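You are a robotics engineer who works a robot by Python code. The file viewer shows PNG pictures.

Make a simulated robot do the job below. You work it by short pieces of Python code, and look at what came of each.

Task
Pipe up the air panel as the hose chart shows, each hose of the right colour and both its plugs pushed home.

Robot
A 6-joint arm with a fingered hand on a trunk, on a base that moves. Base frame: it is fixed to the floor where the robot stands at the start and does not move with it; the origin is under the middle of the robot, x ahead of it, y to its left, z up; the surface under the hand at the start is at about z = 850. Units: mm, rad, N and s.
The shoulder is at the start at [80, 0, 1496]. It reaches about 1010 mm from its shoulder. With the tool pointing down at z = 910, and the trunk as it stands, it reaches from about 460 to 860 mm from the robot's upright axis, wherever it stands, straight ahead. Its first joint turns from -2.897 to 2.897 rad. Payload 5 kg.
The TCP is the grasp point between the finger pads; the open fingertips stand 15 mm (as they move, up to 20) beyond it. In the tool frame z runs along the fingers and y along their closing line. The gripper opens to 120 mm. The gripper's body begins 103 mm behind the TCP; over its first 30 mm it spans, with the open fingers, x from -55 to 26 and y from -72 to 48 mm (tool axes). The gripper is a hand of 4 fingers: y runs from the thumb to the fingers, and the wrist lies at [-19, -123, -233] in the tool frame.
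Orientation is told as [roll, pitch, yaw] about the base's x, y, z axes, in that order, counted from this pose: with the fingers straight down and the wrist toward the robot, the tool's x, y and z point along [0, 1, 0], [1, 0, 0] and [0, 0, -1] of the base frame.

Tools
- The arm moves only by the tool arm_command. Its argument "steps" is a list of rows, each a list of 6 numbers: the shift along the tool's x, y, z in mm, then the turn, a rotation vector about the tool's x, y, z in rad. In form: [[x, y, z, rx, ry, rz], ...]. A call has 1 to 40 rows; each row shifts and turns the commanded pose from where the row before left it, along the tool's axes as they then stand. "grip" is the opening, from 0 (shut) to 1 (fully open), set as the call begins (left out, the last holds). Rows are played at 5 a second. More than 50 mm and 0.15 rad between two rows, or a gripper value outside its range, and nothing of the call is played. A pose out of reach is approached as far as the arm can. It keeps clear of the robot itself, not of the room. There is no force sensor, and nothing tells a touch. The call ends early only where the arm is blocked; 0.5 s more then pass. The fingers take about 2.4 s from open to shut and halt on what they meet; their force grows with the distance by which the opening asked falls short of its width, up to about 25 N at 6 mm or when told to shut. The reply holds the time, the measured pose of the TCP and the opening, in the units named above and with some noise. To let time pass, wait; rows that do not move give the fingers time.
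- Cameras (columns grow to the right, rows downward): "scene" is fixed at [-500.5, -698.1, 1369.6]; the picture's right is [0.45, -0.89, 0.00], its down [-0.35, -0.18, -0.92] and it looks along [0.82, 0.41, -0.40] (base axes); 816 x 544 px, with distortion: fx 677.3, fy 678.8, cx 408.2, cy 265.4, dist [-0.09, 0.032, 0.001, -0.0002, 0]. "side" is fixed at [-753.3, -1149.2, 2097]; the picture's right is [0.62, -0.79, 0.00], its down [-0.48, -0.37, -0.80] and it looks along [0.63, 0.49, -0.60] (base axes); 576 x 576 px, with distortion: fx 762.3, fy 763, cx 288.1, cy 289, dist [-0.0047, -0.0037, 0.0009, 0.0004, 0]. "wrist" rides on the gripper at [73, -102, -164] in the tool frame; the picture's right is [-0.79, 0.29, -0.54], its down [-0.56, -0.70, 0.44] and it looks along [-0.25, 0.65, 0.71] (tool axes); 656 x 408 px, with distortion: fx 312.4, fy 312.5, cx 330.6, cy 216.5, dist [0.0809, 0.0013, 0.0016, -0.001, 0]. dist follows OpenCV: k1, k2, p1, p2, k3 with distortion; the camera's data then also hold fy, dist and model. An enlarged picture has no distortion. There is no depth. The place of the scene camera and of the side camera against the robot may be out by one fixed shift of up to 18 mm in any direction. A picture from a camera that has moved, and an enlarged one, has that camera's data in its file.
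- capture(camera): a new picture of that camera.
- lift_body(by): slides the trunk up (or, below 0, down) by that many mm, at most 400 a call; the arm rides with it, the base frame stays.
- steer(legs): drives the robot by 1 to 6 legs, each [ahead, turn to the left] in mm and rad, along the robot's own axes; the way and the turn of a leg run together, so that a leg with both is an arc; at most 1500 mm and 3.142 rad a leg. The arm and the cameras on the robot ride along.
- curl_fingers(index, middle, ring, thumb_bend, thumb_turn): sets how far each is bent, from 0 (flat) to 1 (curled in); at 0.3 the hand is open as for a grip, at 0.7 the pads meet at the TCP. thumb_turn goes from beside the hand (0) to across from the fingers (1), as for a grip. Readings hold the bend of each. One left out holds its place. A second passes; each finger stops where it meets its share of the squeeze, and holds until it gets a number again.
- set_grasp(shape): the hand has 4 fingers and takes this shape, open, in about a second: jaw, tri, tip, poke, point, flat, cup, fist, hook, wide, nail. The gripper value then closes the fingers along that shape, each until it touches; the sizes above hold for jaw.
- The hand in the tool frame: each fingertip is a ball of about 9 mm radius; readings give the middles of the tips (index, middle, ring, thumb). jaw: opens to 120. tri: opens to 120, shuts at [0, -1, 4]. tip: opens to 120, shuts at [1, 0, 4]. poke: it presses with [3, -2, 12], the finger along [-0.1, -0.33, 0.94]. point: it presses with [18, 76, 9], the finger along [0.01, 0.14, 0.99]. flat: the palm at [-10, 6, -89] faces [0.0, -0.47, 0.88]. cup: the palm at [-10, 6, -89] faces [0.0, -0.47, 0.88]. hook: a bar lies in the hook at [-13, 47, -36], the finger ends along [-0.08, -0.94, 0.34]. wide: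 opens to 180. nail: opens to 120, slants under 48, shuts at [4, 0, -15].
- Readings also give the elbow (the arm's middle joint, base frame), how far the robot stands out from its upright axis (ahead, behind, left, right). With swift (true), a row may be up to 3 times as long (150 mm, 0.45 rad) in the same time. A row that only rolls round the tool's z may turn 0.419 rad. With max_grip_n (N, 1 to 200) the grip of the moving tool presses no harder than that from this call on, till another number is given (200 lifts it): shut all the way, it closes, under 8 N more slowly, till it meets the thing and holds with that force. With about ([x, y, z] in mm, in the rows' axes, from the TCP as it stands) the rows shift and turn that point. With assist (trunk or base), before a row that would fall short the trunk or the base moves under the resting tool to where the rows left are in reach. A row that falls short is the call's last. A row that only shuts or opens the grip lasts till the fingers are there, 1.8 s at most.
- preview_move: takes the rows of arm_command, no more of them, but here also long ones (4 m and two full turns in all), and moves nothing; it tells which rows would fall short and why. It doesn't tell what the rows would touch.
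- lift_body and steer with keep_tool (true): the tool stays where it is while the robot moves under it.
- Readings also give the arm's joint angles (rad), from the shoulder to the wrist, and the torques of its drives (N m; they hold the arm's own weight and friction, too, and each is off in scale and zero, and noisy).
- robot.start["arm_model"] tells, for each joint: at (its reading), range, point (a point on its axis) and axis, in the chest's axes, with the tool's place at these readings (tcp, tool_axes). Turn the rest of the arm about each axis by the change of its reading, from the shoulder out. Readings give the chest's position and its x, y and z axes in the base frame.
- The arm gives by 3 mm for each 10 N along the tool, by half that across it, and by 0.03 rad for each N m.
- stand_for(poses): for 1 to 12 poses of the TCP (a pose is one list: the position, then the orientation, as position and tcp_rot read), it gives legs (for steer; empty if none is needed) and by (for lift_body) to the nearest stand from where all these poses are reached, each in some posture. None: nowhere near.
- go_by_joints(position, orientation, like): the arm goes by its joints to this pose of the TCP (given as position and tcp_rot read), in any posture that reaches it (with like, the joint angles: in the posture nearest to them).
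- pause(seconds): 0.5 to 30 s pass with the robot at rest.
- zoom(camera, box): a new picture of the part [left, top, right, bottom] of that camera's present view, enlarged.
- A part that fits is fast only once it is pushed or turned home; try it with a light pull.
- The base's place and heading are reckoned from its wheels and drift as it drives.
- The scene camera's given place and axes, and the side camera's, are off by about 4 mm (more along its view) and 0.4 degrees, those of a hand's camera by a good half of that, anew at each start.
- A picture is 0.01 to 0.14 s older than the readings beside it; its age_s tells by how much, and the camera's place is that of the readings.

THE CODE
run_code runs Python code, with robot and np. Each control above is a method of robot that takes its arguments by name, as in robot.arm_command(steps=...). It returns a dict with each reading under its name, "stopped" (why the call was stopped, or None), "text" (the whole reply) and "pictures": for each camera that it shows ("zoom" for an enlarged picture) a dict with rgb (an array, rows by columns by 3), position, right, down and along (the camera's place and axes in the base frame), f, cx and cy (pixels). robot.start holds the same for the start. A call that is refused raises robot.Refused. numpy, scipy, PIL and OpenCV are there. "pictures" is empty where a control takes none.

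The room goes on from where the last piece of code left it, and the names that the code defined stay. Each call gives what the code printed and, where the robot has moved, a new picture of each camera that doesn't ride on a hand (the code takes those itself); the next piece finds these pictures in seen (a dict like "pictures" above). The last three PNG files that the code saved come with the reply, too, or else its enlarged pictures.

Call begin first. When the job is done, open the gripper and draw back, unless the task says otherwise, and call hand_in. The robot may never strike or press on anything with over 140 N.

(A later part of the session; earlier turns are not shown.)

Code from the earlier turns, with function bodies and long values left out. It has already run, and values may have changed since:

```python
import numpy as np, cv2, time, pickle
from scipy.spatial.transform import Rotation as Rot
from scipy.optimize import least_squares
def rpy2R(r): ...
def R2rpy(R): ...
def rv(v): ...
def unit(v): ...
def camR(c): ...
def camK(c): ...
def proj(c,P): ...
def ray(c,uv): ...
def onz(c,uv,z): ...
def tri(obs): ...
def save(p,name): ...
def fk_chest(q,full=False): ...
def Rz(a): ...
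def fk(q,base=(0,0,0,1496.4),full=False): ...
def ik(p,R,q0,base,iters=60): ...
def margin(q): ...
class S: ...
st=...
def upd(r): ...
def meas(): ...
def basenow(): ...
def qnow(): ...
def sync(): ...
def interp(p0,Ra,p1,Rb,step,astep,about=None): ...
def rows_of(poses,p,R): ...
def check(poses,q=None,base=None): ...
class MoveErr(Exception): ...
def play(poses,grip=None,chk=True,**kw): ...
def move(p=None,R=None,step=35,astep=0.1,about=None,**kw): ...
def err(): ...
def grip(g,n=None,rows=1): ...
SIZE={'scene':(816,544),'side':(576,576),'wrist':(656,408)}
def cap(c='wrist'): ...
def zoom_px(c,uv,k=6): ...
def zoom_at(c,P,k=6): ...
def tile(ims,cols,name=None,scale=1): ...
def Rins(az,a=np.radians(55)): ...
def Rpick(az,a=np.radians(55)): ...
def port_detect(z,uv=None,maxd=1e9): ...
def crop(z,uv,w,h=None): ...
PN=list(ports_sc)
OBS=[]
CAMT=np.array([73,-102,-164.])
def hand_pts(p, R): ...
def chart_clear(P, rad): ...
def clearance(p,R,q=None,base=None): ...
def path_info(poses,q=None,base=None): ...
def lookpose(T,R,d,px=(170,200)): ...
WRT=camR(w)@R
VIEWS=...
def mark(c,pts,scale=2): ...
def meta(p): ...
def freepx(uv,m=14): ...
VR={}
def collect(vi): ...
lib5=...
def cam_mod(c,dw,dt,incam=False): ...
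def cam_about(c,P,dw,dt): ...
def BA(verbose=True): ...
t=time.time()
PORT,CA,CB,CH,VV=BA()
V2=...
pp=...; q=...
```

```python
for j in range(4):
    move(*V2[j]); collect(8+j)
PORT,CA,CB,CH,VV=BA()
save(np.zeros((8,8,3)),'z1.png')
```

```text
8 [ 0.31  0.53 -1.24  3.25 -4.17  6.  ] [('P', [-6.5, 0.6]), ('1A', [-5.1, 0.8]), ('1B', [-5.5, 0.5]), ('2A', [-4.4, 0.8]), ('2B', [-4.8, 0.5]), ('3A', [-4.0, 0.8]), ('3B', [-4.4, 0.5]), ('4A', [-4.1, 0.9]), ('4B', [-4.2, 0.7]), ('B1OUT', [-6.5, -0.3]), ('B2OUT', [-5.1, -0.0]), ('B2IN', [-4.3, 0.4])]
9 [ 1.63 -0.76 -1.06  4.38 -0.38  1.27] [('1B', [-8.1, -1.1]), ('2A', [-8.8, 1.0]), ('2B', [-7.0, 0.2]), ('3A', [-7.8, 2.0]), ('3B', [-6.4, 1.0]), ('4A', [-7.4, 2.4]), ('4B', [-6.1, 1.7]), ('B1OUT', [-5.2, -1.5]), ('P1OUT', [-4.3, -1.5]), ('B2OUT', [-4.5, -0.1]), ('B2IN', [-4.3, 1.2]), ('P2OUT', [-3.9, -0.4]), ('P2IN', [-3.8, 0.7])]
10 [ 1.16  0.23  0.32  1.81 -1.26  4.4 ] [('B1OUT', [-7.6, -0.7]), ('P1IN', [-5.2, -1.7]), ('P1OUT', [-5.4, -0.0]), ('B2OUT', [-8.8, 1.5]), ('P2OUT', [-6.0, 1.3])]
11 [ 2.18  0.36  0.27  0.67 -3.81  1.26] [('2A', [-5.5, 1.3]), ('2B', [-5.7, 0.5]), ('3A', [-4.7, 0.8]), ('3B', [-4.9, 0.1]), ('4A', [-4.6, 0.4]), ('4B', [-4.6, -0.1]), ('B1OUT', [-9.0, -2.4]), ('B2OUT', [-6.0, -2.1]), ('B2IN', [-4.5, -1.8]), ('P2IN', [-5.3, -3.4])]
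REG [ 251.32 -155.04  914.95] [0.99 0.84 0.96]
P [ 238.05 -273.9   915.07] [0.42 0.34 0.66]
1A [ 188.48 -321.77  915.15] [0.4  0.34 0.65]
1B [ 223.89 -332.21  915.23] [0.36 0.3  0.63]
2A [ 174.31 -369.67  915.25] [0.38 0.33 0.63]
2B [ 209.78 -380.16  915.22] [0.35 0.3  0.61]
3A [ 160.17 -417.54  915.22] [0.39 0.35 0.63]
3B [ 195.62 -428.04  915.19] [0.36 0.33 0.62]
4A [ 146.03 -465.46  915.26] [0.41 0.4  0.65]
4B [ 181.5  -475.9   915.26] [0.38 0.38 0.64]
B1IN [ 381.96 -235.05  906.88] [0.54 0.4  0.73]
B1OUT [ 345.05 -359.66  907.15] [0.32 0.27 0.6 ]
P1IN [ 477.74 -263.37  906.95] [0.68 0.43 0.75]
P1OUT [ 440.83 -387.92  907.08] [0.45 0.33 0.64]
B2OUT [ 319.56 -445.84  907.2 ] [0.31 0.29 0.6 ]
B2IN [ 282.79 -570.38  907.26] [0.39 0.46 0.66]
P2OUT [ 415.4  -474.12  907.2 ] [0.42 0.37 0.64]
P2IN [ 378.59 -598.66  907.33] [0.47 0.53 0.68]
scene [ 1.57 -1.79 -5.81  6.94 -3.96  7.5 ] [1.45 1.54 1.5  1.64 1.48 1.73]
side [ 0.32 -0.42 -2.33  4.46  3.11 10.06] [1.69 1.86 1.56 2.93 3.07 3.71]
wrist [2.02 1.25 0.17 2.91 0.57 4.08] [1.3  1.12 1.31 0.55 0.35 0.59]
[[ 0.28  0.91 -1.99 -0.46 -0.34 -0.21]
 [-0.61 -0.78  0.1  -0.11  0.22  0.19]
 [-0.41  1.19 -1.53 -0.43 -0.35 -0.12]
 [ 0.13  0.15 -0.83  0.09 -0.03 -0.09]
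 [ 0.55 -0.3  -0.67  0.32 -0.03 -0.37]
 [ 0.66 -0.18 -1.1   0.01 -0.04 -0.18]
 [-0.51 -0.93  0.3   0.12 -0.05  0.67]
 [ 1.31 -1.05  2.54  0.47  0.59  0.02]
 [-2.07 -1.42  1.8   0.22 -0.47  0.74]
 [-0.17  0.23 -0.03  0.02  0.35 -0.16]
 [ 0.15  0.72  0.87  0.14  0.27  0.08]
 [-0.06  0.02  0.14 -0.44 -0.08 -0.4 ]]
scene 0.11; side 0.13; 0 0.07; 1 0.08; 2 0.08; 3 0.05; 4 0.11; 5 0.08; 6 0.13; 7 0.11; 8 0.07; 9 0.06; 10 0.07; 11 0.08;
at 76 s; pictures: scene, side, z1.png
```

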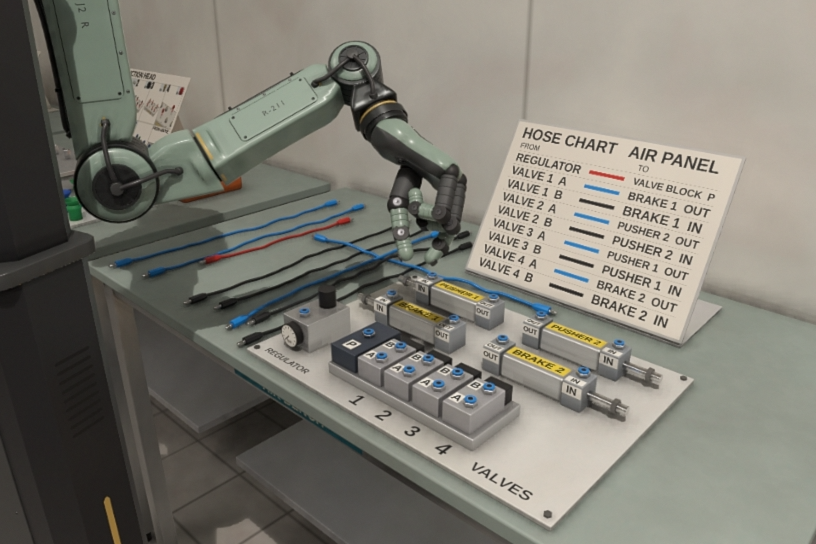

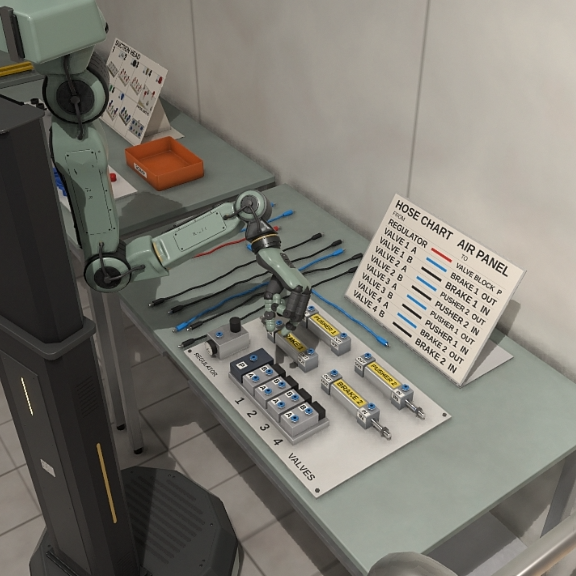

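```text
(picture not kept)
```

```python
lib6 = '''
CA=np.array(%s); CB=np.array(%s); CH=np.array(%s)
PORT={k:np.array(v) for k,v in %s.items()}; PN=list(PORT)
'''%(CA.tolist(),CB.tolist(),CH.tolist(),{k:v.round(2).tolist() for k,v in PORT.items()})+r'''
def cal(z,c):
    if c=='scene': o=cam_mod(z,CA[:3]/1000,CA[3:])
    elif c=='side': o=cam_mod(z,CB[:3]/1000,CB[3:])
    else: o=cam_mod(z,CH[:3]/1000,CH[3:],True)
    o['cam']=c; return o
SC=cal(robot.start['pictures']['scene'],'scene'); SD=cal(robot.start['pictures']['side'],'side')
def cap(c='wrist'): return cal(robot.capture(camera=c)['pictures'][c],c)
def zoom_px(c,uv,k=6):
    W,H=SIZE[c]; w,h=W/k,H/k
    l=min(max(uv[0]-w/2,0),W-w); t=min(max(uv[1]-h/2,0),H-h)
    return cal(robot.zoom(camera=c,box=[float(l),float(t),float(l+w),float(t+h)])['pictures']['zoom'],c)
def topview(c,x0,x1,y0,y1,z=855,s=1.0,grid=100):
    # picture: up = +x, left = +y
    xs=np.arange(x1,x0,-1/s); ys=np.arange(y1,y0,-1/s); X,Y=np.meshgrid(xs,ys,indexing='ij')
    P=np.c_[X.ravel(),Y.ravel(),np.full(X.size,z)]; uv=proj(c,P); uv[((P-c['position'])@c['along'])<10]=-1
    uv=uv.reshape(*X.shape,2).astype(np.float32)
    im=cv2.remap(np.asarray(c['rgb']),uv[...,0],uv[...,1],cv2.INTER_CUBIC)
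    if grid:
        for x in range(int(np.ceil(x0/grid))*grid,int(x1),grid):
            cv2.putText(im,str(x),(2,int((x1-x)*s)+4),0,0.4,(255,255,0),1)
            for y in range(int(np.ceil(y0/grid))*grid,int(y1),grid): cv2.drawMarker(im,(int((y1-y)*s),int((x1-x)*s)),(255,255,0),cv2.MARKER_CROSS,7,1)
        for y in range(int(np.ceil(y0/grid))*grid,int(y1),grid): cv2.putText(im,str(y),(int((y1-y)*s)-12,12),0,0.4,(255,255,0),1)
    return im
'''
open('lib6.py','w').write(lib6); exec(lib6)
v=lookpose([580,-50,850],rpy2R([0,0,-0.7]),400,(170,200))
ps=interp(st.p,st.R,*v,35,0.1); print(v[0],path_info(ps)); play(ps)
w=cap(); save(cv2.resize(w['rgb'],None,fx=1.6,fy=1.6),'z1.png')
z=zoom_px('wrist',proj(w,[590,-50,853]),2.5); save(z,'z2.png')
save(topview(SD,0,1000,-800,500),'z3.png')
```

```text
[ 421.39  -98.54 1030.56] {'ok': True, 'q': array([ 0.15, -0.31,  0.  ,  2.32, -0.32, -1.44,  0.5 ]), 'margin': np.float64(0.23), 'jump': np.float64(0.06), 'zlow': 1018, 'chart': 251, 'q2min': np.float64(-0.31), 'sing': np.float64(1.44)}
at 78 s; pictures: scene, side, z1.png, z2.png, z3.png
```

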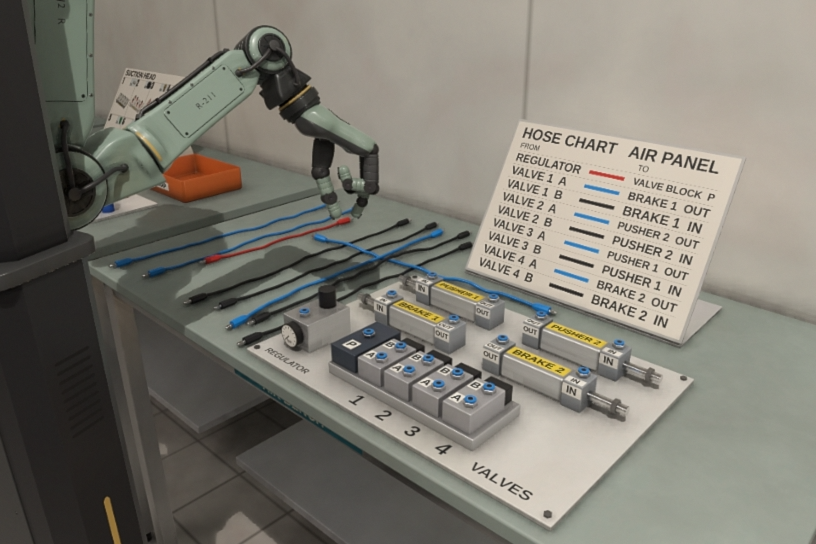

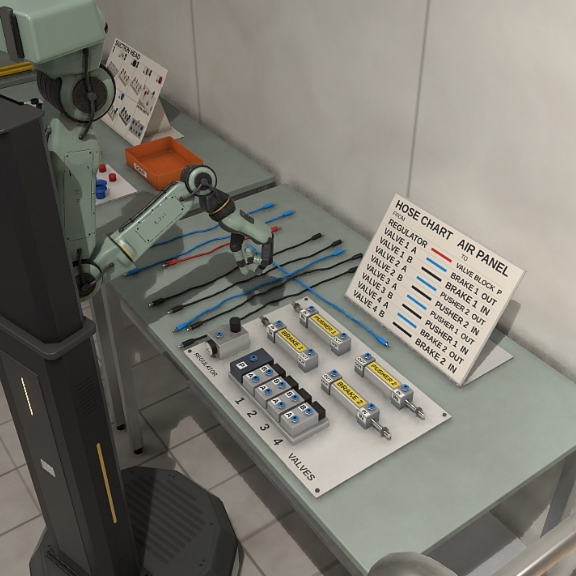

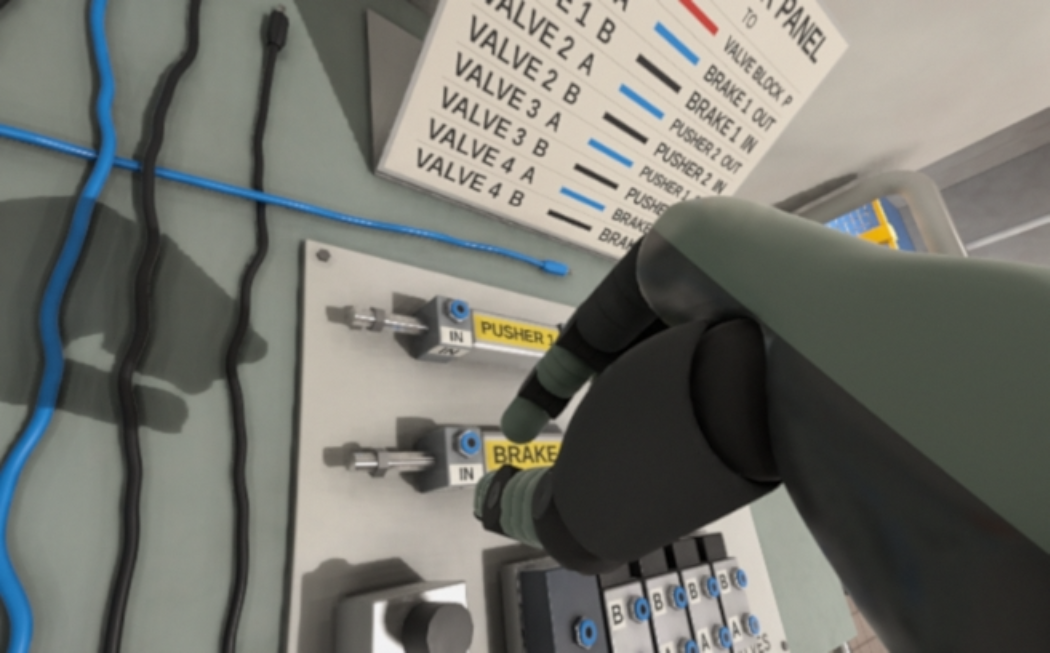

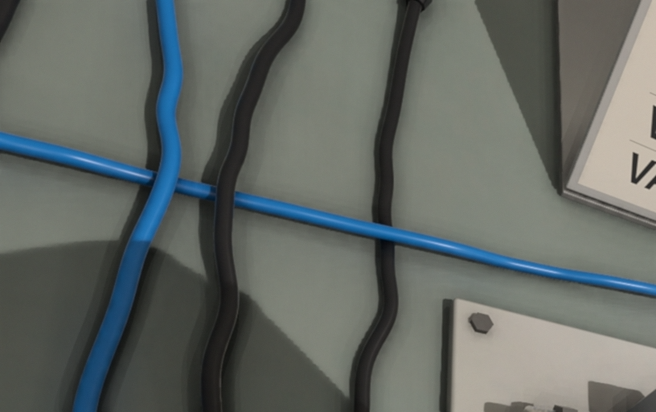

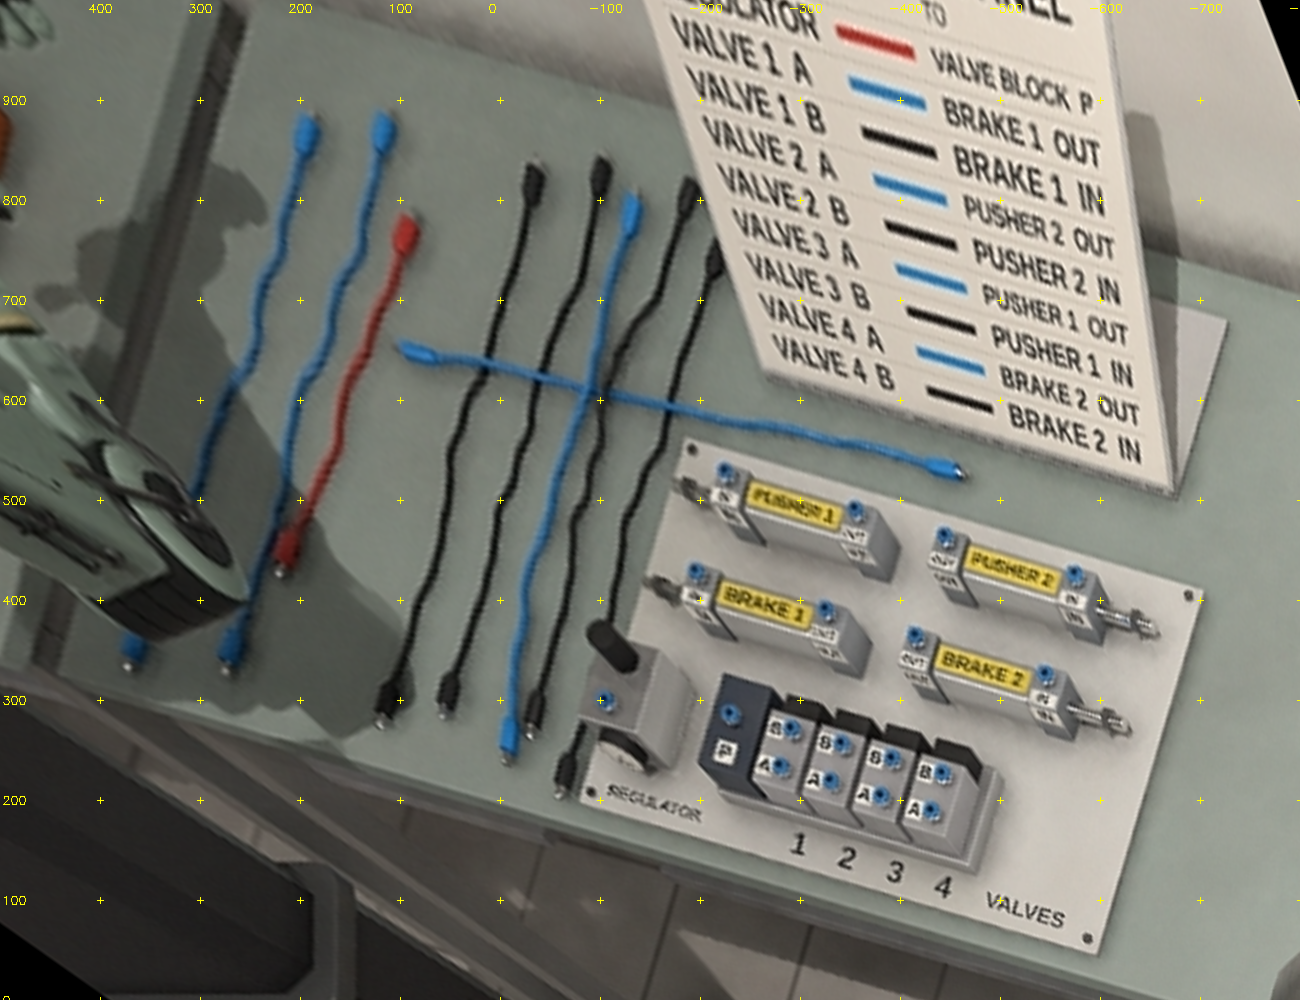

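```python
v=lookpose([570,60,850],rpy2R([0,0,-0.3]),300,(170,200))
ps=interp(st.p,st.R,*v,35,0.1); print(v[0],path_info(ps)); play(ps)
w=cap(); zw=zoom_px('wrist',proj(w,[650,80,857]),6); save(cv2.resize(zw['rgb'],None,fx=2,fy=2,interpolation=cv2.INTER_CUBIC),'z1.png')
zs=zoom_at('scene',[260,-10,857]); save(cv2.resize(zs['rgb'][170:370,250:570],None,fx=4,fy=4,interpolation=cv2.INTER_CUBIC),'z2.png')
save(topview(zw,620,680,40,120,857,12,10),'z3.png')
```

```text
[493.58 -44.83 944.42] {'ok': True, 'q': array([ 0.09, -0.22,  0.  ,  1.98, -0.14, -1.13,  0.23]), 'margin': np.float64(0.33), 'jump': np.float64(0.23), 'zlow': 931, 'chart': 156, 'q2min': np.float64(-0.3), 'sing': np.float64(1.13)}
at 79 s; pictures: scene, side, z1.png, z2.png, z3.png
```

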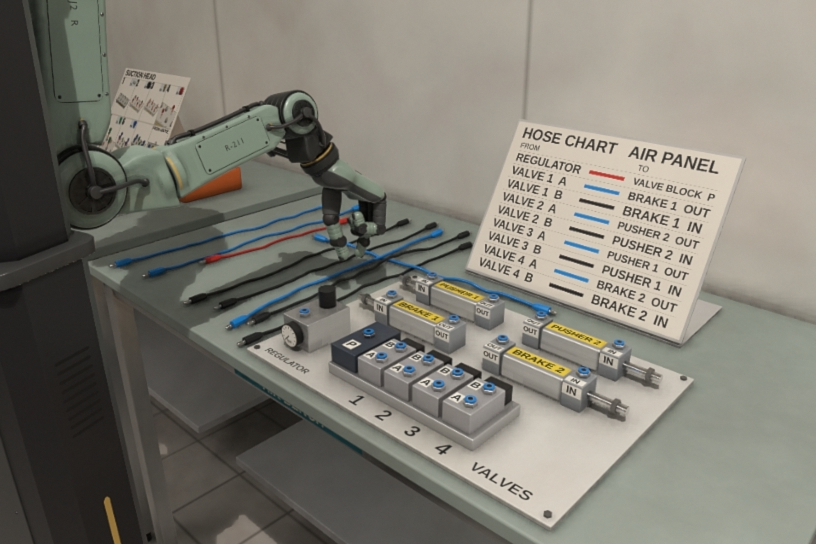

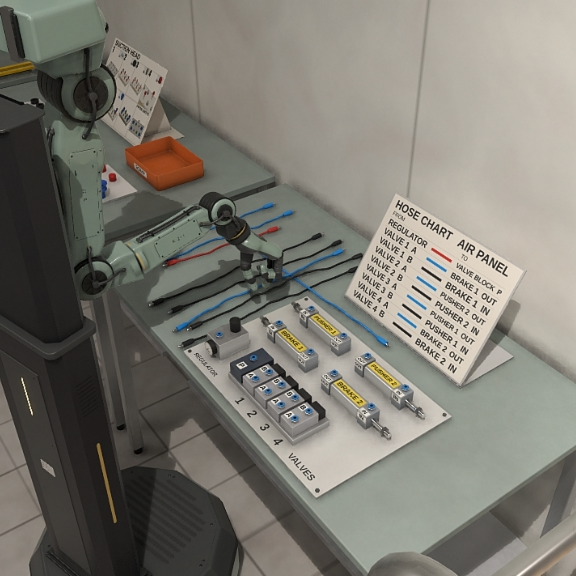

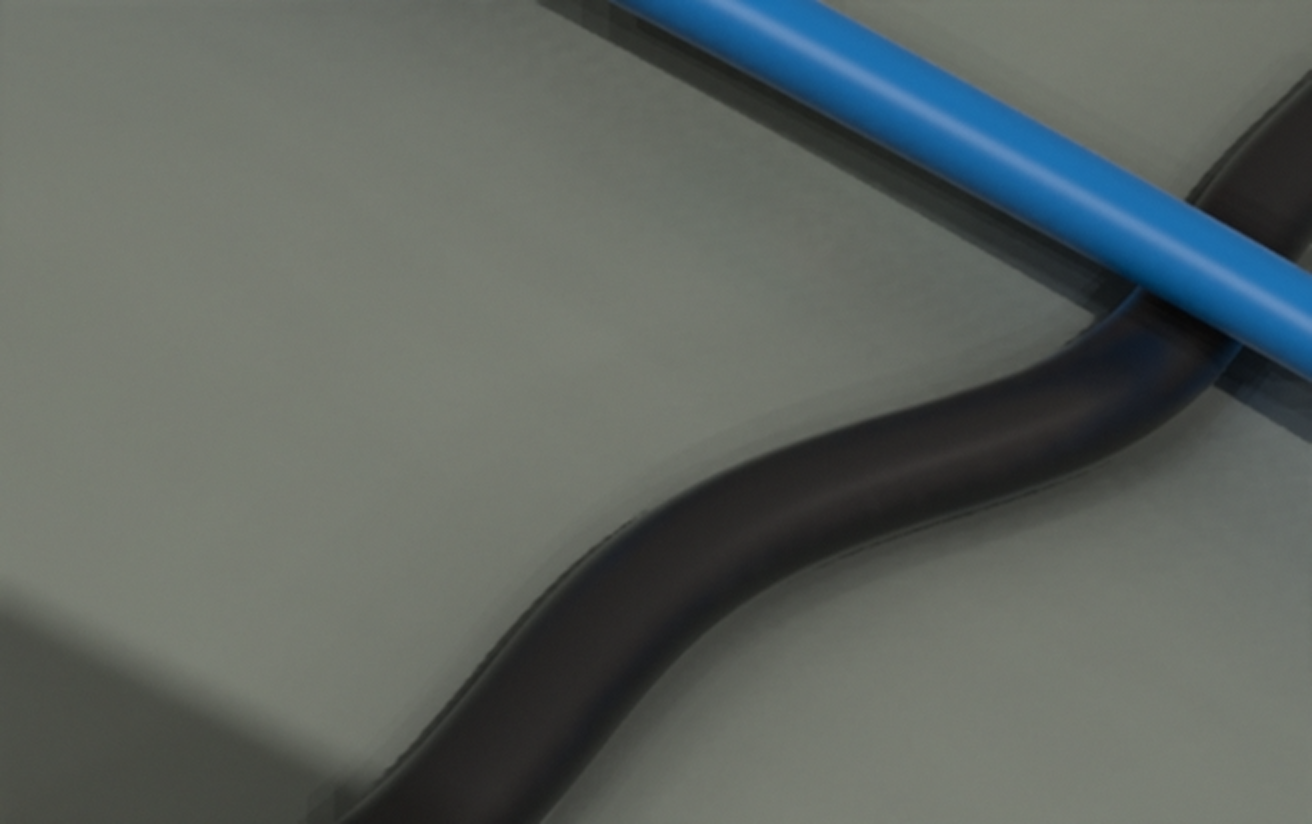

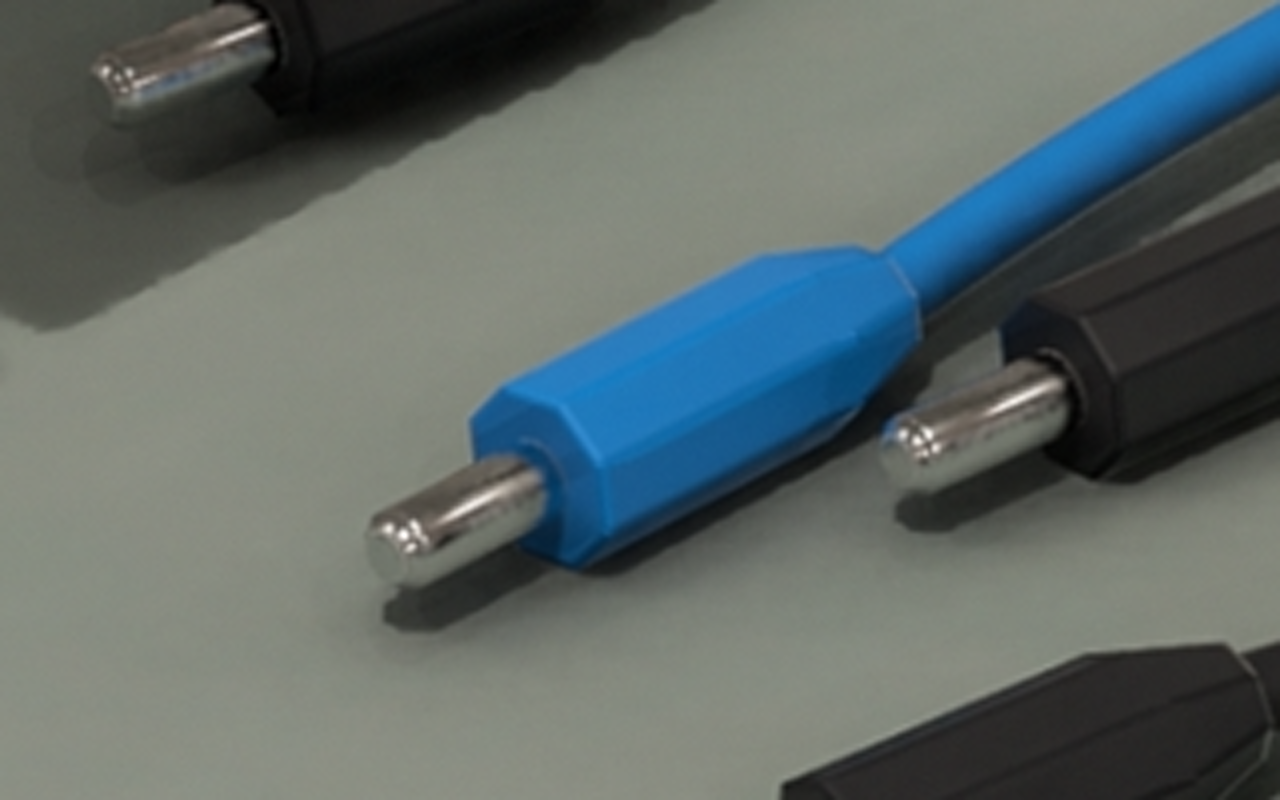

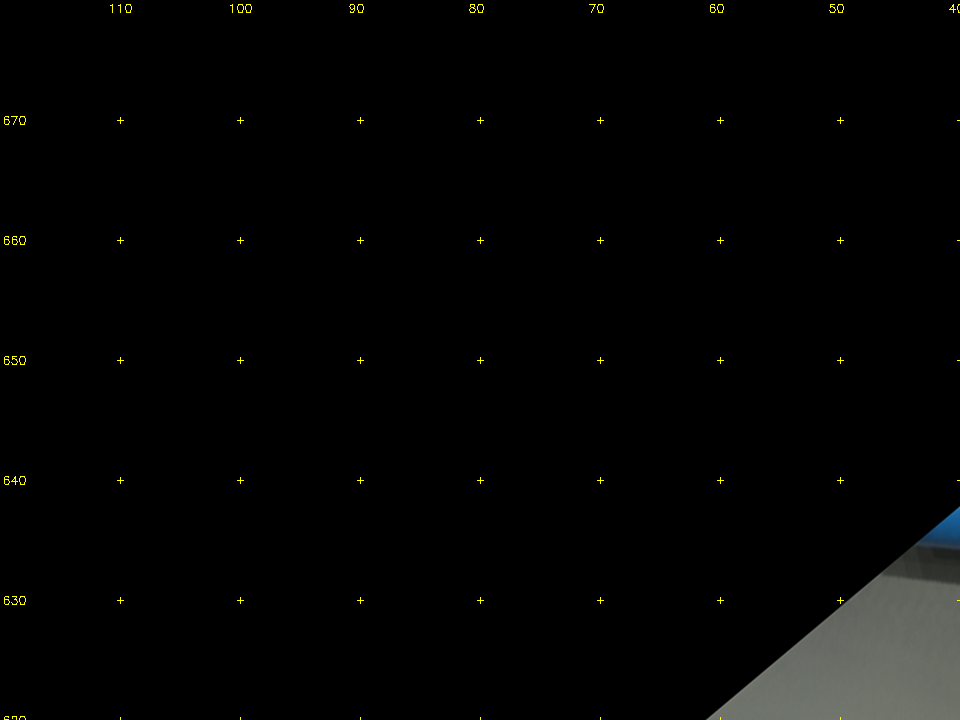

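```python
print(proj(w,[650,80,857]),proj(w,[570,60,850]),meta(w),meta(zw),st.p,meas()[0]); save(mark(w,{'a':np.array([650,80,857.])}),'z1.png')
```

```text
[-31.12 -65.08] [-20.88  61.92] {'position': array([ 406.43,  -10.25, 1099.27]), 'right': array([-0.01, -0.8 ,  0.6 ]), 'down': array([-0.93, -0.21, -0.3 ]), 'along': array([ 0.37, -0.56, -0.74]), 'f': 312.4, 'cx': 330.6, 'cy': 216.5, 'fy': 312.5, 'dist': array([ 0.08,  0.  ,  0.  , -0.  ,  0.  ]), 'model': 'radial', 'age_s': 0.023, 'cam': 'wrist'} {'position': array([ 406.43,  -10.25, 1099.27]), 'right': array([-0.01, -0.8 ,  0.6 ]), 'down': array([-0.93, -0.21, -0.3 ]), 'along': array([ 0.37, -0.56, -0.74]), 'f': 1935.4, 'cx': 1903.6, 'cy': 1256.1, 'age_s': 0.023, 'cam': 'wrist'} [493.58 -44.83 944.42] [ 440.4 -126.1  937.1]
at 79 s; pictures: z1.png
```

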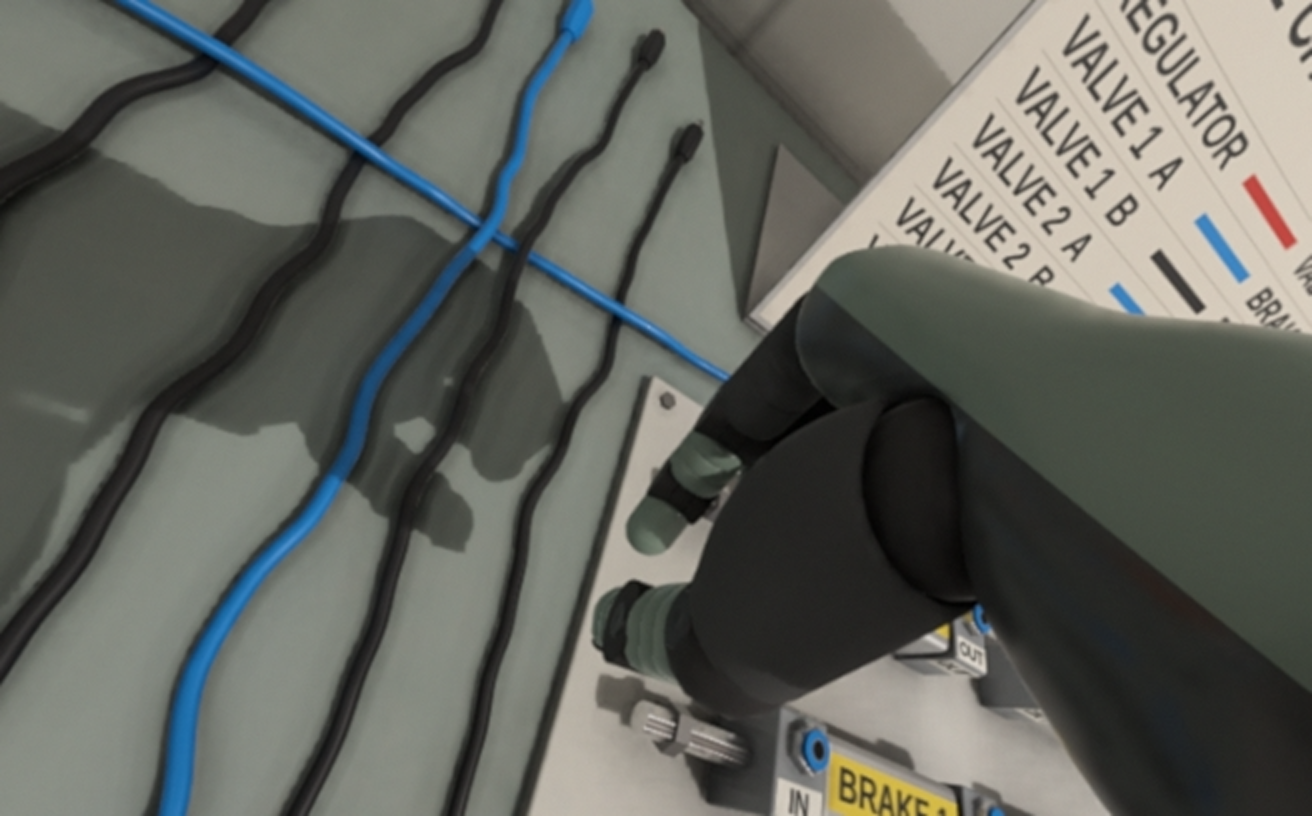

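```python
print(st.r['text']); print(st.r['stopped']); print([k for k in st.r])
print(robot.preview_move(steps=[[0,0,-100,0,0,0]])['text'])
```

```text
time: 79.4
position: [440.4, -126.1, 937.1]
tcp_rot: [-0.124, 0.1, -0.468]
gripper_width: 12.2
shape: tip
bend: [0.64, 0.93, 0.95, 0.66, 1.0]
fingertips: [[1.4, 15.7, 4.8], [-11.0, -3.7, -55.0], [-33.6, -7.9, -64.7], [-0.1, -17.3, 4.5]]
joint angles: [0.258, -0.23, 0.0, 2.011, -0.215, -1.264, 0.175]
joint torques: [0.52, 4.21, -0.35, 13.36, -0.26, 0.91, 0.1]
elbow: [26.8, 14.8, 1150.6]
joints allow a turn about the tool's z of: [1.396, -1.745]
trunk travel left (down, up): [-835.0, 5.0]
robot x, y, heading: [-2.7, -2.3, 0.002]
stands out: [508.0, 296.0, 338.0, 338.0]
chest position: [0.7, -0.2, 1555.8]
chest axes: [[1.0, 0.0, -0.0007], [0.0, 1.0, 0.0001], [0.0007, -0.0001, 1.0]]
None
['stopped', 'text', 'time', 'position', 'tcp_rot', 'gripper_width', 'shape', 'bend', 'fingertips', 'joint angles', 'joint torques', 'elbow', "joints allow a turn about the tool's z of", 'trunk travel left (down, up)', 'robot x, y, heading', 'stands out', 'chest position', 'chest axes', 'pictures']
every row is in reach
fingertips at the last pose, as now bent (base frame): [[469.0, -125.0, 1031.0], [453.0, -125.0, 1094.0], [442.0, -141.0, 1107.0], [439.0, -112.0, 1035.0]]
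at 79 s; pictures: scene, side
```

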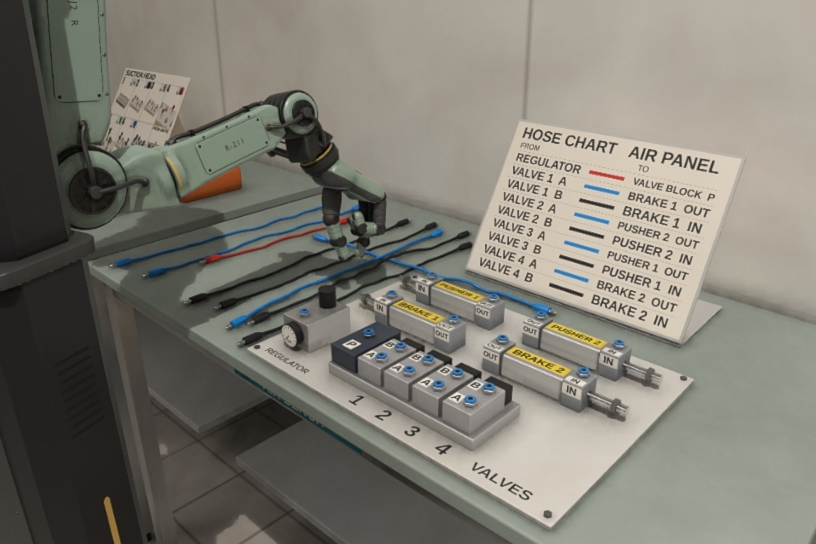

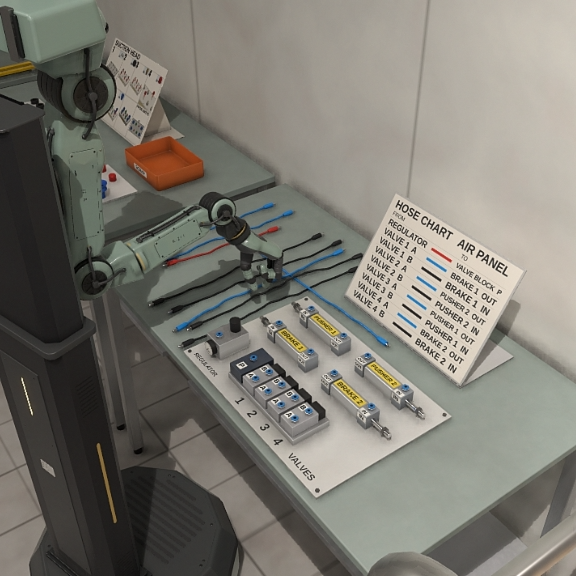

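```python
lib7 = r'''
def play(poses,grip=None,chk=True,tol=7,**kw):
    if chk:
        c=check(poses)
        if not c[0]: raise MoveErr('not reachable %s of %d'%(c,len(poses)))
    for i in range(0,len(poses),40):
        part=poses[i:i+40]; rows=rows_of(part,st.p,st.R)
        if chk:
            t=robot.preview_move(steps=rows)['text']
            if not t.startswith('every row is in reach'): raise MoveErr(t)
        a=dict(kw)
        if grip is not None and i==0: a['grip']=grip
        r=upd(robot.arm_command(steps=rows,**a))
        st.p,st.R=part[-1][0].copy(),part[-1][1].copy(); e=err()
        if r['stopped'] or not r['text'].startswith('time') or np.linalg.norm(e[:3])>tol or np.linalg.norm(e[3:])>50:
            print(r['text'],e); sync(); raise MoveErr(str(r['stopped']))
    return r
UP=np.array([0,0,1.])
def hz(az): az=np.radians(az); return np.array([np.cos(az),np.sin(az),0])
def azim(v): return float(np.degrees(np.arctan2(v[1],v[0])))
def Rins(az,a=55):
    a=np.radians(a); f=hz(az); z=np.sin(a)*f-np.cos(a)*UP; y=np.cross(UP,f); return np.c_[np.cross(y,z),y,z]
def Rpick(az,a=55):
    a=np.radians(a); d=hz(az); z=np.cos(a)*d-np.sin(a)*UP; y=np.cross(d,UP); return np.c_[np.cross(y,z),y,z]
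def ik_all(p,R,base):
    # closed form: shoulder, elbow, then wrist; returns both wrist branches
    B=Rz(base[2]); W=B.T@(p+R@WT-np.array([base[0],base[1],base[3]]))-[79.9,-0.1,0]
    q1=-np.arctan2(W[1],W[0]); rho=np.hypot(W[0],W[1]); D=np.hypot(rho,W[2])
    c=(D*D-L1*L1-L2*L2)/(2*L1*L2)
    if abs(c)>1: return []
    g=np.arccos(c); q4=g+A1+A2; th=np.arctan2(rho,-W[2])-np.arctan2(L2*np.sin(g),L1+L2*np.cos(g)); q2=th-A1
    M=(B@Rz(-q1)@rv([0,-(q2+q4),0])).T@R@RT0.T
    out=[]
    for s in (1,-1):
        b=s*np.arccos(np.clip(M[2,2],-1,1)); a=np.arctan2(s*M[1,2],s*M[0,2]); c_=np.arctan2(s*M[2,1],-s*M[2,0])
        out.append(np.array([q1,q2,0,q4,-a,-b,-c_]))
    return out
_p,RT0,_pts,_=fk_chest(np.zeros(7),True); WT=RT0.T@(_pts[4]-_p)
L1=np.linalg.norm(_pts[2]-_pts[1]); L2=np.linalg.norm(_pts[4]-_pts[2])
A1=np.arctan2(_pts[2][0]-_pts[1][0],_pts[1][2]-_pts[2][2]); A2=np.arctan2(_pts[2][0]-_pts[4][0],_pts[2][2]-_pts[4][2])
def elbow_rel(q):
    r=L1*np.sin(q[1]+A1); return np.array([80+r*np.cos(q[0]),-r*np.sin(q[0]),-L1*np.cos(q[1]+A1)])
def qscore(q,base):
    # >0 is good: joint margins, wrist singularity, elbow against the column and the bench
    e=elbow_rel(q); col=np.hypot(e[0]+100,max(abs(e[1])-70,0))-122
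    return min(margin(q)-0.03,abs(q[5])-0.2,col/200,(e[2]+base[3]-75-960)/200,q[3]-0.45)
'''
open('lib7.py','w').write(lib7); exec(lib7)
sync(); print(ik_all(st.p,st.R,basenow()),qnow())
move(st.p+[60,30,100]); print(err())
print(Rpick(0),Rins(180))
keys={}
for k in ['REG','P','1A','1B','2A','4A','4B','B1IN','P1IN','P2IN','B2IN']:
    for f in (-110,-80,-50): keys['%s%d'%(k,f)]=(PORT[k]+[0,0,20],Rins(f))
for n,(x,y,d) in {'U1f':(367,345,165),'U2f':(340,270,165),'Rf':(445,215,155),'K1f':(295,113,160),'K3f':(280,-34,170),'K4f':(220,-66,165),'U1b':(870,192,-10),'K2b':(830,-100,-10),'K3b':(810,-190,-25),'X':(650,85,80),'park0':(430,-40,0),'park60':(430,-40,60),'park120':(350,0,120),'right':(200,-750,-106)}.items(): keys[n]=(np.array([x,y,858.]),Rpick(d))
bases=[(0,0),(-100,0),(-200,0),(-60,-200),(-160,-200)]
for n,(p,R) in keys.items():
    s=''
    for b in bases:
        best=max([(qscore(q,(b[0],b[1],0,h)),h,np.sign(q[5])) for h in range(1200,1561,20) for q in ik_all(p,R,(b[0],b[1],0,h))]+[(-9,0,0)])
        s+='%6.2f %4d %+d |'%best
    print('%10s'%n,s)
```

```text
[array([ 0.26, -0.23,  0.  ,  2.01, -0.22, -1.26,  0.18]), array([ 0.26, -0.23,  0.  ,  2.01,  2.92,  1.26, -2.97])] [ 0.26 -0.23  0.    2.01 -0.21 -1.26  0.17]
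[ 0.7  -1.4   3.2   1.74 -7.6   0.52]
[[ 0.82  0.    0.57]
 [ 0.   -1.    0.  ]
 [ 0.57  0.   -0.82]] [[ 0.57 -0.   -0.82]
 [-0.   -1.    0.  ]
 [-0.82  0.   -0.57]]
   REG-110  -0.49 1440 +1 | -0.23 1560 +1 |  0.23 1560 -1 | -0.05 1560 +1 |  0.14 1560 +1 |
    REG-80   0.06 1420 -1 | -0.40 1420 +1 | -0.25 1380 +1 |  0.10 1560 +1 |  0.07 1560 +1 |
    REG-50   0.32 1560 +1 |  0.06 1420 +1 | -0.30 1360 +1 |  0.39 1520 -1 | -0.28 1560 +1 |
     P-110  -0.39 1420 +1 | -0.26 1380 +1 |  0.17 1560 -1 | -0.16 1560 +1 |  0.12 1560 +1 |
      P-80   0.48 1540 +1 | -0.17 1460 +1 | -0.13 1560 +1 | -0.02 1420 +1 | -0.33 1360 +1 |
      P-50   0.37 1560 +1 |  0.19 1480 +1 |  0.08 1560 +1 |  0.28 1560 +1 | -0.36 1420 +1 |
    1A-110   0.15 1440 -1 | -0.27 1560 +1 |  0.03 1560 -1 | -0.33 1440 +1 | -0.17 1400 +1 |
     1A-80   0.58 1540 +1 |  0.16 1460 +1 | -0.07 1560 +1 |  0.30 1540 +1 | -0.45 1420 +1 |
     1A-50   0.24 1560 +1 |  0.29 1500 +1 |  0.20 1560 +1 |  0.18 1560 +1 | -0.03 1400 +1 |
    1B-110  -0.08 1440 +1 | -0.16 1560 +1 |  0.19 1560 -1 | -0.38 1340 +1 | -0.05 1560 +1 |
     1B-80   0.44 1500 +1 |  0.03 1560 +1 |  0.02 1560 -1 | -0.14 1380 +1 | -0.49 1320 +1 |
     1B-50   0.35 1560 +1 |  0.25 1560 +1 |  0.22 1560 +1 |  0.41 1560 +1 | -0.28 1420 +1 |
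    2A-110   0.24 1460 -1 | -0.10 1560 +1 |  0.09 1560 -1 | -0.41 1420 +1 | -0.32 1380 +1 |
     2A-80   0.47 1520 +1 |  0.21 1480 +1 |  0.08 1560 +1 |  0.28 1560 +1 | -0.33 1420 +1 |
     2A-50   0.24 1560 +1 |  0.30 1520 +1 |  0.27 1560 +1 |  0.23 1560 +1 |  0.22 1460 +1 |
    4A-110   0.27 1500 -1 |  0.18 1560 -1 |  0.28 1560 +1 | -0.19 1400 +1 | -0.40 1360 +1 |
     4A-80   0.32 1520 +1 |  0.28 1560 +1 |  0.28 1560 +1 |  0.50 1560 +1 | -0.00 1440 +1 |
     4A-50   0.14 1480 +1 |  0.25 1500 +1 |  0.34 1560 +1 |  0.24 1560 +1 |  0.29 1480 +1 |
    4B-110   0.23 1560 -1 |  0.21 1560 -1 |  0.37 1540 -1 | -0.40 1440 +1 | -0.24 1380 +1 |
     4B-80   0.30 1520 +1 |  0.28 1560 +1 |  0.33 1560 +1 |  0.47 1520 +1 | -0.18 1560 +1 |
     4B-50   0.18 1480 +1 |  0.28 1560 +1 |  0.40 1560 +1 |  0.39 1560 +1 |  0.19 1480 +1 |
  B1IN-110  -0.12 1560 +1 |  0.37 1560 -1 |  0.67 1560 -1 |  0.35 1560 +1 |  0.47 1560 -1 |
   B1IN-80  -0.38 1340 +1 | -0.05 1560 +1 |  0.39 1540 -1 | -0.10 1560 +1 |  0.28 1560 -1 |
   B1IN-50   0.03 1560 +1 |  0.03 1560 +1 |  0.32 1560 +1 | -0.51 1320 +1 | -0.10 1560 +1 |
  P1IN-110   0.36 1560 -1 |  0.67 1560 -1 |  0.56 1500 -1 |  0.51 1560 -1 |  0.56 1520 -1 |
   P1IN-80  -0.01 1560 +1 |  0.38 1520 -1 |  0.39 1520 -1 |  0.22 1560 -1 |  0.62 1560 -1 |
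   P1IN-50   0.10 1560 +1 |  0.37 1560 +1 |  0.37 1520 -1 | -0.13 1560 +1 |  0.30 1520 -1 |
  P2IN-110   0.32 1500 -1 |  0.38 1480 -1 |  0.41 1440 -1 |  0.39 1560 -1 |  0.57 1560 -1 |
   P2IN-80   0.48 1520 +1 |  0.39 1500 -1 |  0.33 1460 -1 |  0.23 1540 -1 |  0.30 1500 -1 |
   P2IN-50   0.56 1500 +1 |  0.50 1480 +1 |  0.41 1440 +1 |  0.37 1560 +1 |  0.56 1560 +1 |
  B2IN-110   0.29 1500 -1 |  0.34 1500 -1 |  0.38 1500 -1 |  0.01 1560 -1 |  0.35 1560 -1 |
   B2IN-80   0.35 1560 +1 |  0.47 1540 +1 |  0.39 1500 -1 |  0.09 1560 +1 |  0.17 1560 -1 |
   B2IN-50   0.47 1560 +1 |  0.60 1520 +1 |  0.56 1500 +1 |  0.28 1560 +1 |  0.32 1560 +1 |
       U1f   0.61 1560 -1 |  0.46 1500 +1 |  0.29 1380 +1 |  0.38 1420 +1 |  0.19 1300 +1 |
       U2f   0.49 1560 +1 |  0.47 1540 +1 |  0.34 1440 +1 |  0.46 1500 +1 |  0.34 1400 +1 |
        Rf   0.51 1560 +1 |  0.42 1480 +1 |  0.28 1360 +1 |  0.44 1460 +1 |  0.24 1360 +1 |
       K1f   0.22 1560 +1 |  0.27 1560 +1 |  0.33 1540 +1 |  0.62 1560 -1 |  0.55 1520 +1 |
       K3f  -0.07 1560 +1 |  0.05 1560 +1 |  0.14 1520 +1 |  0.26 1560 +1 |  0.34 1560 +1 |
       K4f  -0.13 1560 +1 | -0.03 1560 +1 |  0.14 1560 +1 |  0.22 1560 +1 |  0.26 1560 +1 |
       U1b  -9.00    0 +0 | -9.00    0 +0 | -9.00    0 +0 | -9.00    0 +0 | -9.00    0 +0 |
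       K2b   0.31 1400 +1 |  0.04 1200 +1 | -9.00    0 +0 |  0.01 1200 +1 | -9.00    0 +0 |
       K3b   0.29 1360 +1 | -9.00    0 +0 | -9.00    0 +0 | -0.06 1200 +1 | -9.00    0 +0 |
         X   0.52 1540 -1 |  0.51 1500 -1 |  0.32 1400 -1 |  0.38 1480 -1 |  0.38 1420 -1 |
     park0  -0.18 1560 +1 |  0.24 1560 +1 |  0.63 1560 -1 |  0.43 1560 +1 |  0.55 1540 +1 |
    park60  -0.20 1560 +1 |  0.14 1560 -1 |  0.45 1540 -1 | -0.05 1560 +1 |  0.35 1540 -1 |
   park120   0.22 1560 +1 |  0.48 1560 +1 |  0.55 1540 +1 |  0.17 1560 +1 |  0.62 1560 -1 |
     right   0.13 1260 +1 | -9.00    0 +0 | -9.00    0 +0 |  0.32 1480 +1 |  0.22 1420 +1 |
at 81 s; pictures: scene, side
```

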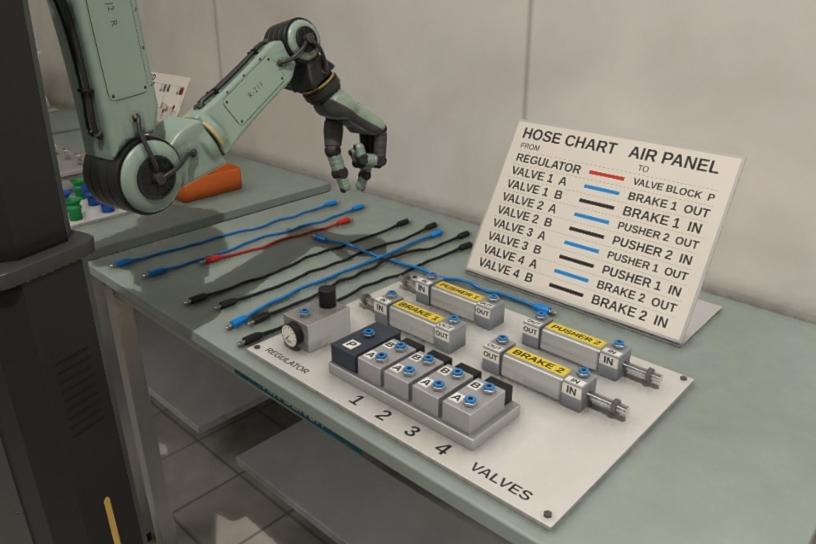

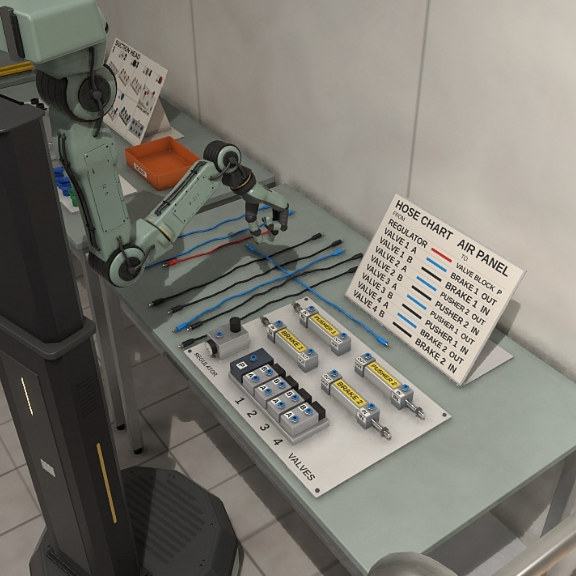

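```python
def look_opts(C,T,px=(200,200)):
    v=unit([(px[0]-330.6)/312.4,(px[1]-216.5)/312.4,1])@WRT; d=unit(np.array(T,float)-C)
    Ra=Rot.align_vectors([d],[v])[0].as_matrix(); out=[]
    for a in np.arange(0,6.28,0.2):
        R=rv(d*a)@Ra; p=np.array(C,float)-R@CAMT; out.append((p,R))
    return out
best=[]
for p,R in look_opts(np.array([150,-450,1280.]),[-550,0,0]):
    ps=interp(st.p,st.R,np.array([350,-400,1120.]),rpy2R([0,0,-1.3]),35,0.1)+interp(np.array([350,-400,1120.]),rpy2R([0,0,-1.3]),p,R,35,0.1); i=path_info(ps)
    if i['ok']: print(p,R2rpy(R),i); best.append((i['margin'],ps))
```

```text
at 81 s; pictures: none, as the robot has not moved
```

```python
c=[]
rng=np.random.default_rng(0); b=basenow()
for n in range(6000):
    q=np.array([rng.uniform(1.2,2.1),rng.uniform(-0.1,0.6),0,rng.uniform(1.5,2.3),rng.uniform(-1.5,1.5),rng.uniform(-1.85,-0.8),rng.uniform(-2,2)])
    p,R=fk(q,b); C=p+R@CAMT; M=WRT@R.T; cam=dict(position=C,right=M[0],down=M[1],along=M[2],f=312.4,cx=330.6,cy=216.5)
    T=np.array([[-400,0,100],[-750,0,100],[-750,300,100],[-750,-300,100],[-700,0,600.]])
    if ((T-C)@M[2]).min()<100: continue
    s=sum(freepx(u) for u in proj(cam,T))
    if s>=4 and clearance(p,R,q,b)[0]>1000: c.append((s,np.abs(q-qnow()).sum(),q,p,R))
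c.sort(key=lambda x:(-x[0],x[1])); print(len(c))
for x in c[:5]: print(x[:4])
def jpath(q0,q1,base=None,step=30,astep=0.09):
    base=basenow() if base is None else base
    n=200; P=[fk(q0+(q1-q0)*i/n,base) for i in range(n+1)]; out=[]; last=P[0]
    for i in range(1,n+1):
        if i==n or np.linalg.norm(P[i+1][0]-last[0])>step or Rot.from_matrix(P[i+1][1]@last[1].T).magnitude()>astep or (i+1-(out[-1][2] if out else 0))/n*np.abs(q1-q0).max()>0.15:
            out.append((*P[i],i)); last=P[i]
    return [(o[0],o[1]) for o in out]
qa=np.array([1.3,0.1,0,2.1,0,-1.4,0])
ps=jpath(qnow(),qa)+jpath(qa,c[0][2]); print(len(ps),path_info(ps)); print(np.array([p for p,R in ps])[::4])
```

```text
37
(5, np.float64(2.538130469381806), array([ 1.81, -0.03,  0.  ,  2.16, -0.85, -1.74,  0.31]), array([-169.93, -319.56, 1094.6 ]))
(5, np.float64(2.9387489664298814), array([ 2.04,  0.05,  0.  ,  2.04, -0.35, -1.8 , -0.34]), array([-169.98, -315.  , 1034.04]))
(5, np.float64(3.1705435796787507), array([ 1.91,  0.1 ,  0.  ,  1.93, -0.87, -1.78, -0.05]), array([-216.61, -313.43, 1077.08]))
(5, np.float64(3.296771578181071), array([ 2.09, -0.02,  0.  ,  2.14, -0.31, -1.79, -0.84]), array([-186.85, -278.75, 1048.43]))
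(5, np.float64(3.3884672270343867), array([ 1.56,  0.29,  0.  ,  1.64, -0.82, -1.85, -0.12]), array([ -78.21, -442.37, 1059.54]))
36 {'ok': True, 'q': array([ 1.81, -0.03,  0.  ,  2.16, -0.85, -1.74,  0.31]), 'margin': np.float64(0.26), 'jump': np.float64(0.08), 'zlow': 1029, 'chart': 177, 'q2min': np.float64(-0.03), 'sing': np.float64(1.4)}
[[ 499.71 -126.32 1043.22]
 [ 478.61 -237.27 1057.77]
 [ 430.16 -339.05 1073.38]
 [ 357.85 -426.86 1090.04]
 [ 269.46 -494.01 1107.04]
 [ 187.63 -509.63 1101.58]
 [  71.61 -490.07 1086.45]
 [ -33.99 -444.36 1081.54]
 [-121.72 -376.95 1086.18]]
at 81 s; pictures: none, as the robot has not moved
```

```python
ps=jpath(qnow(),qa)+jpath(qa,c[4][2]); play(ps); print(err())
w=cap(); save(mark(w,{str(t):np.array(t,float) for t in [(-300,0,0),(-600,0,0),(-600,300,0),(-600,-300,0),(-900,0,0)]},1.6),'z1.png')
```

```text
[-0.59  1.67 -4.94  0.17 -7.78 -1.96]
at 88 s; pictures: scene, side, z1.png
```

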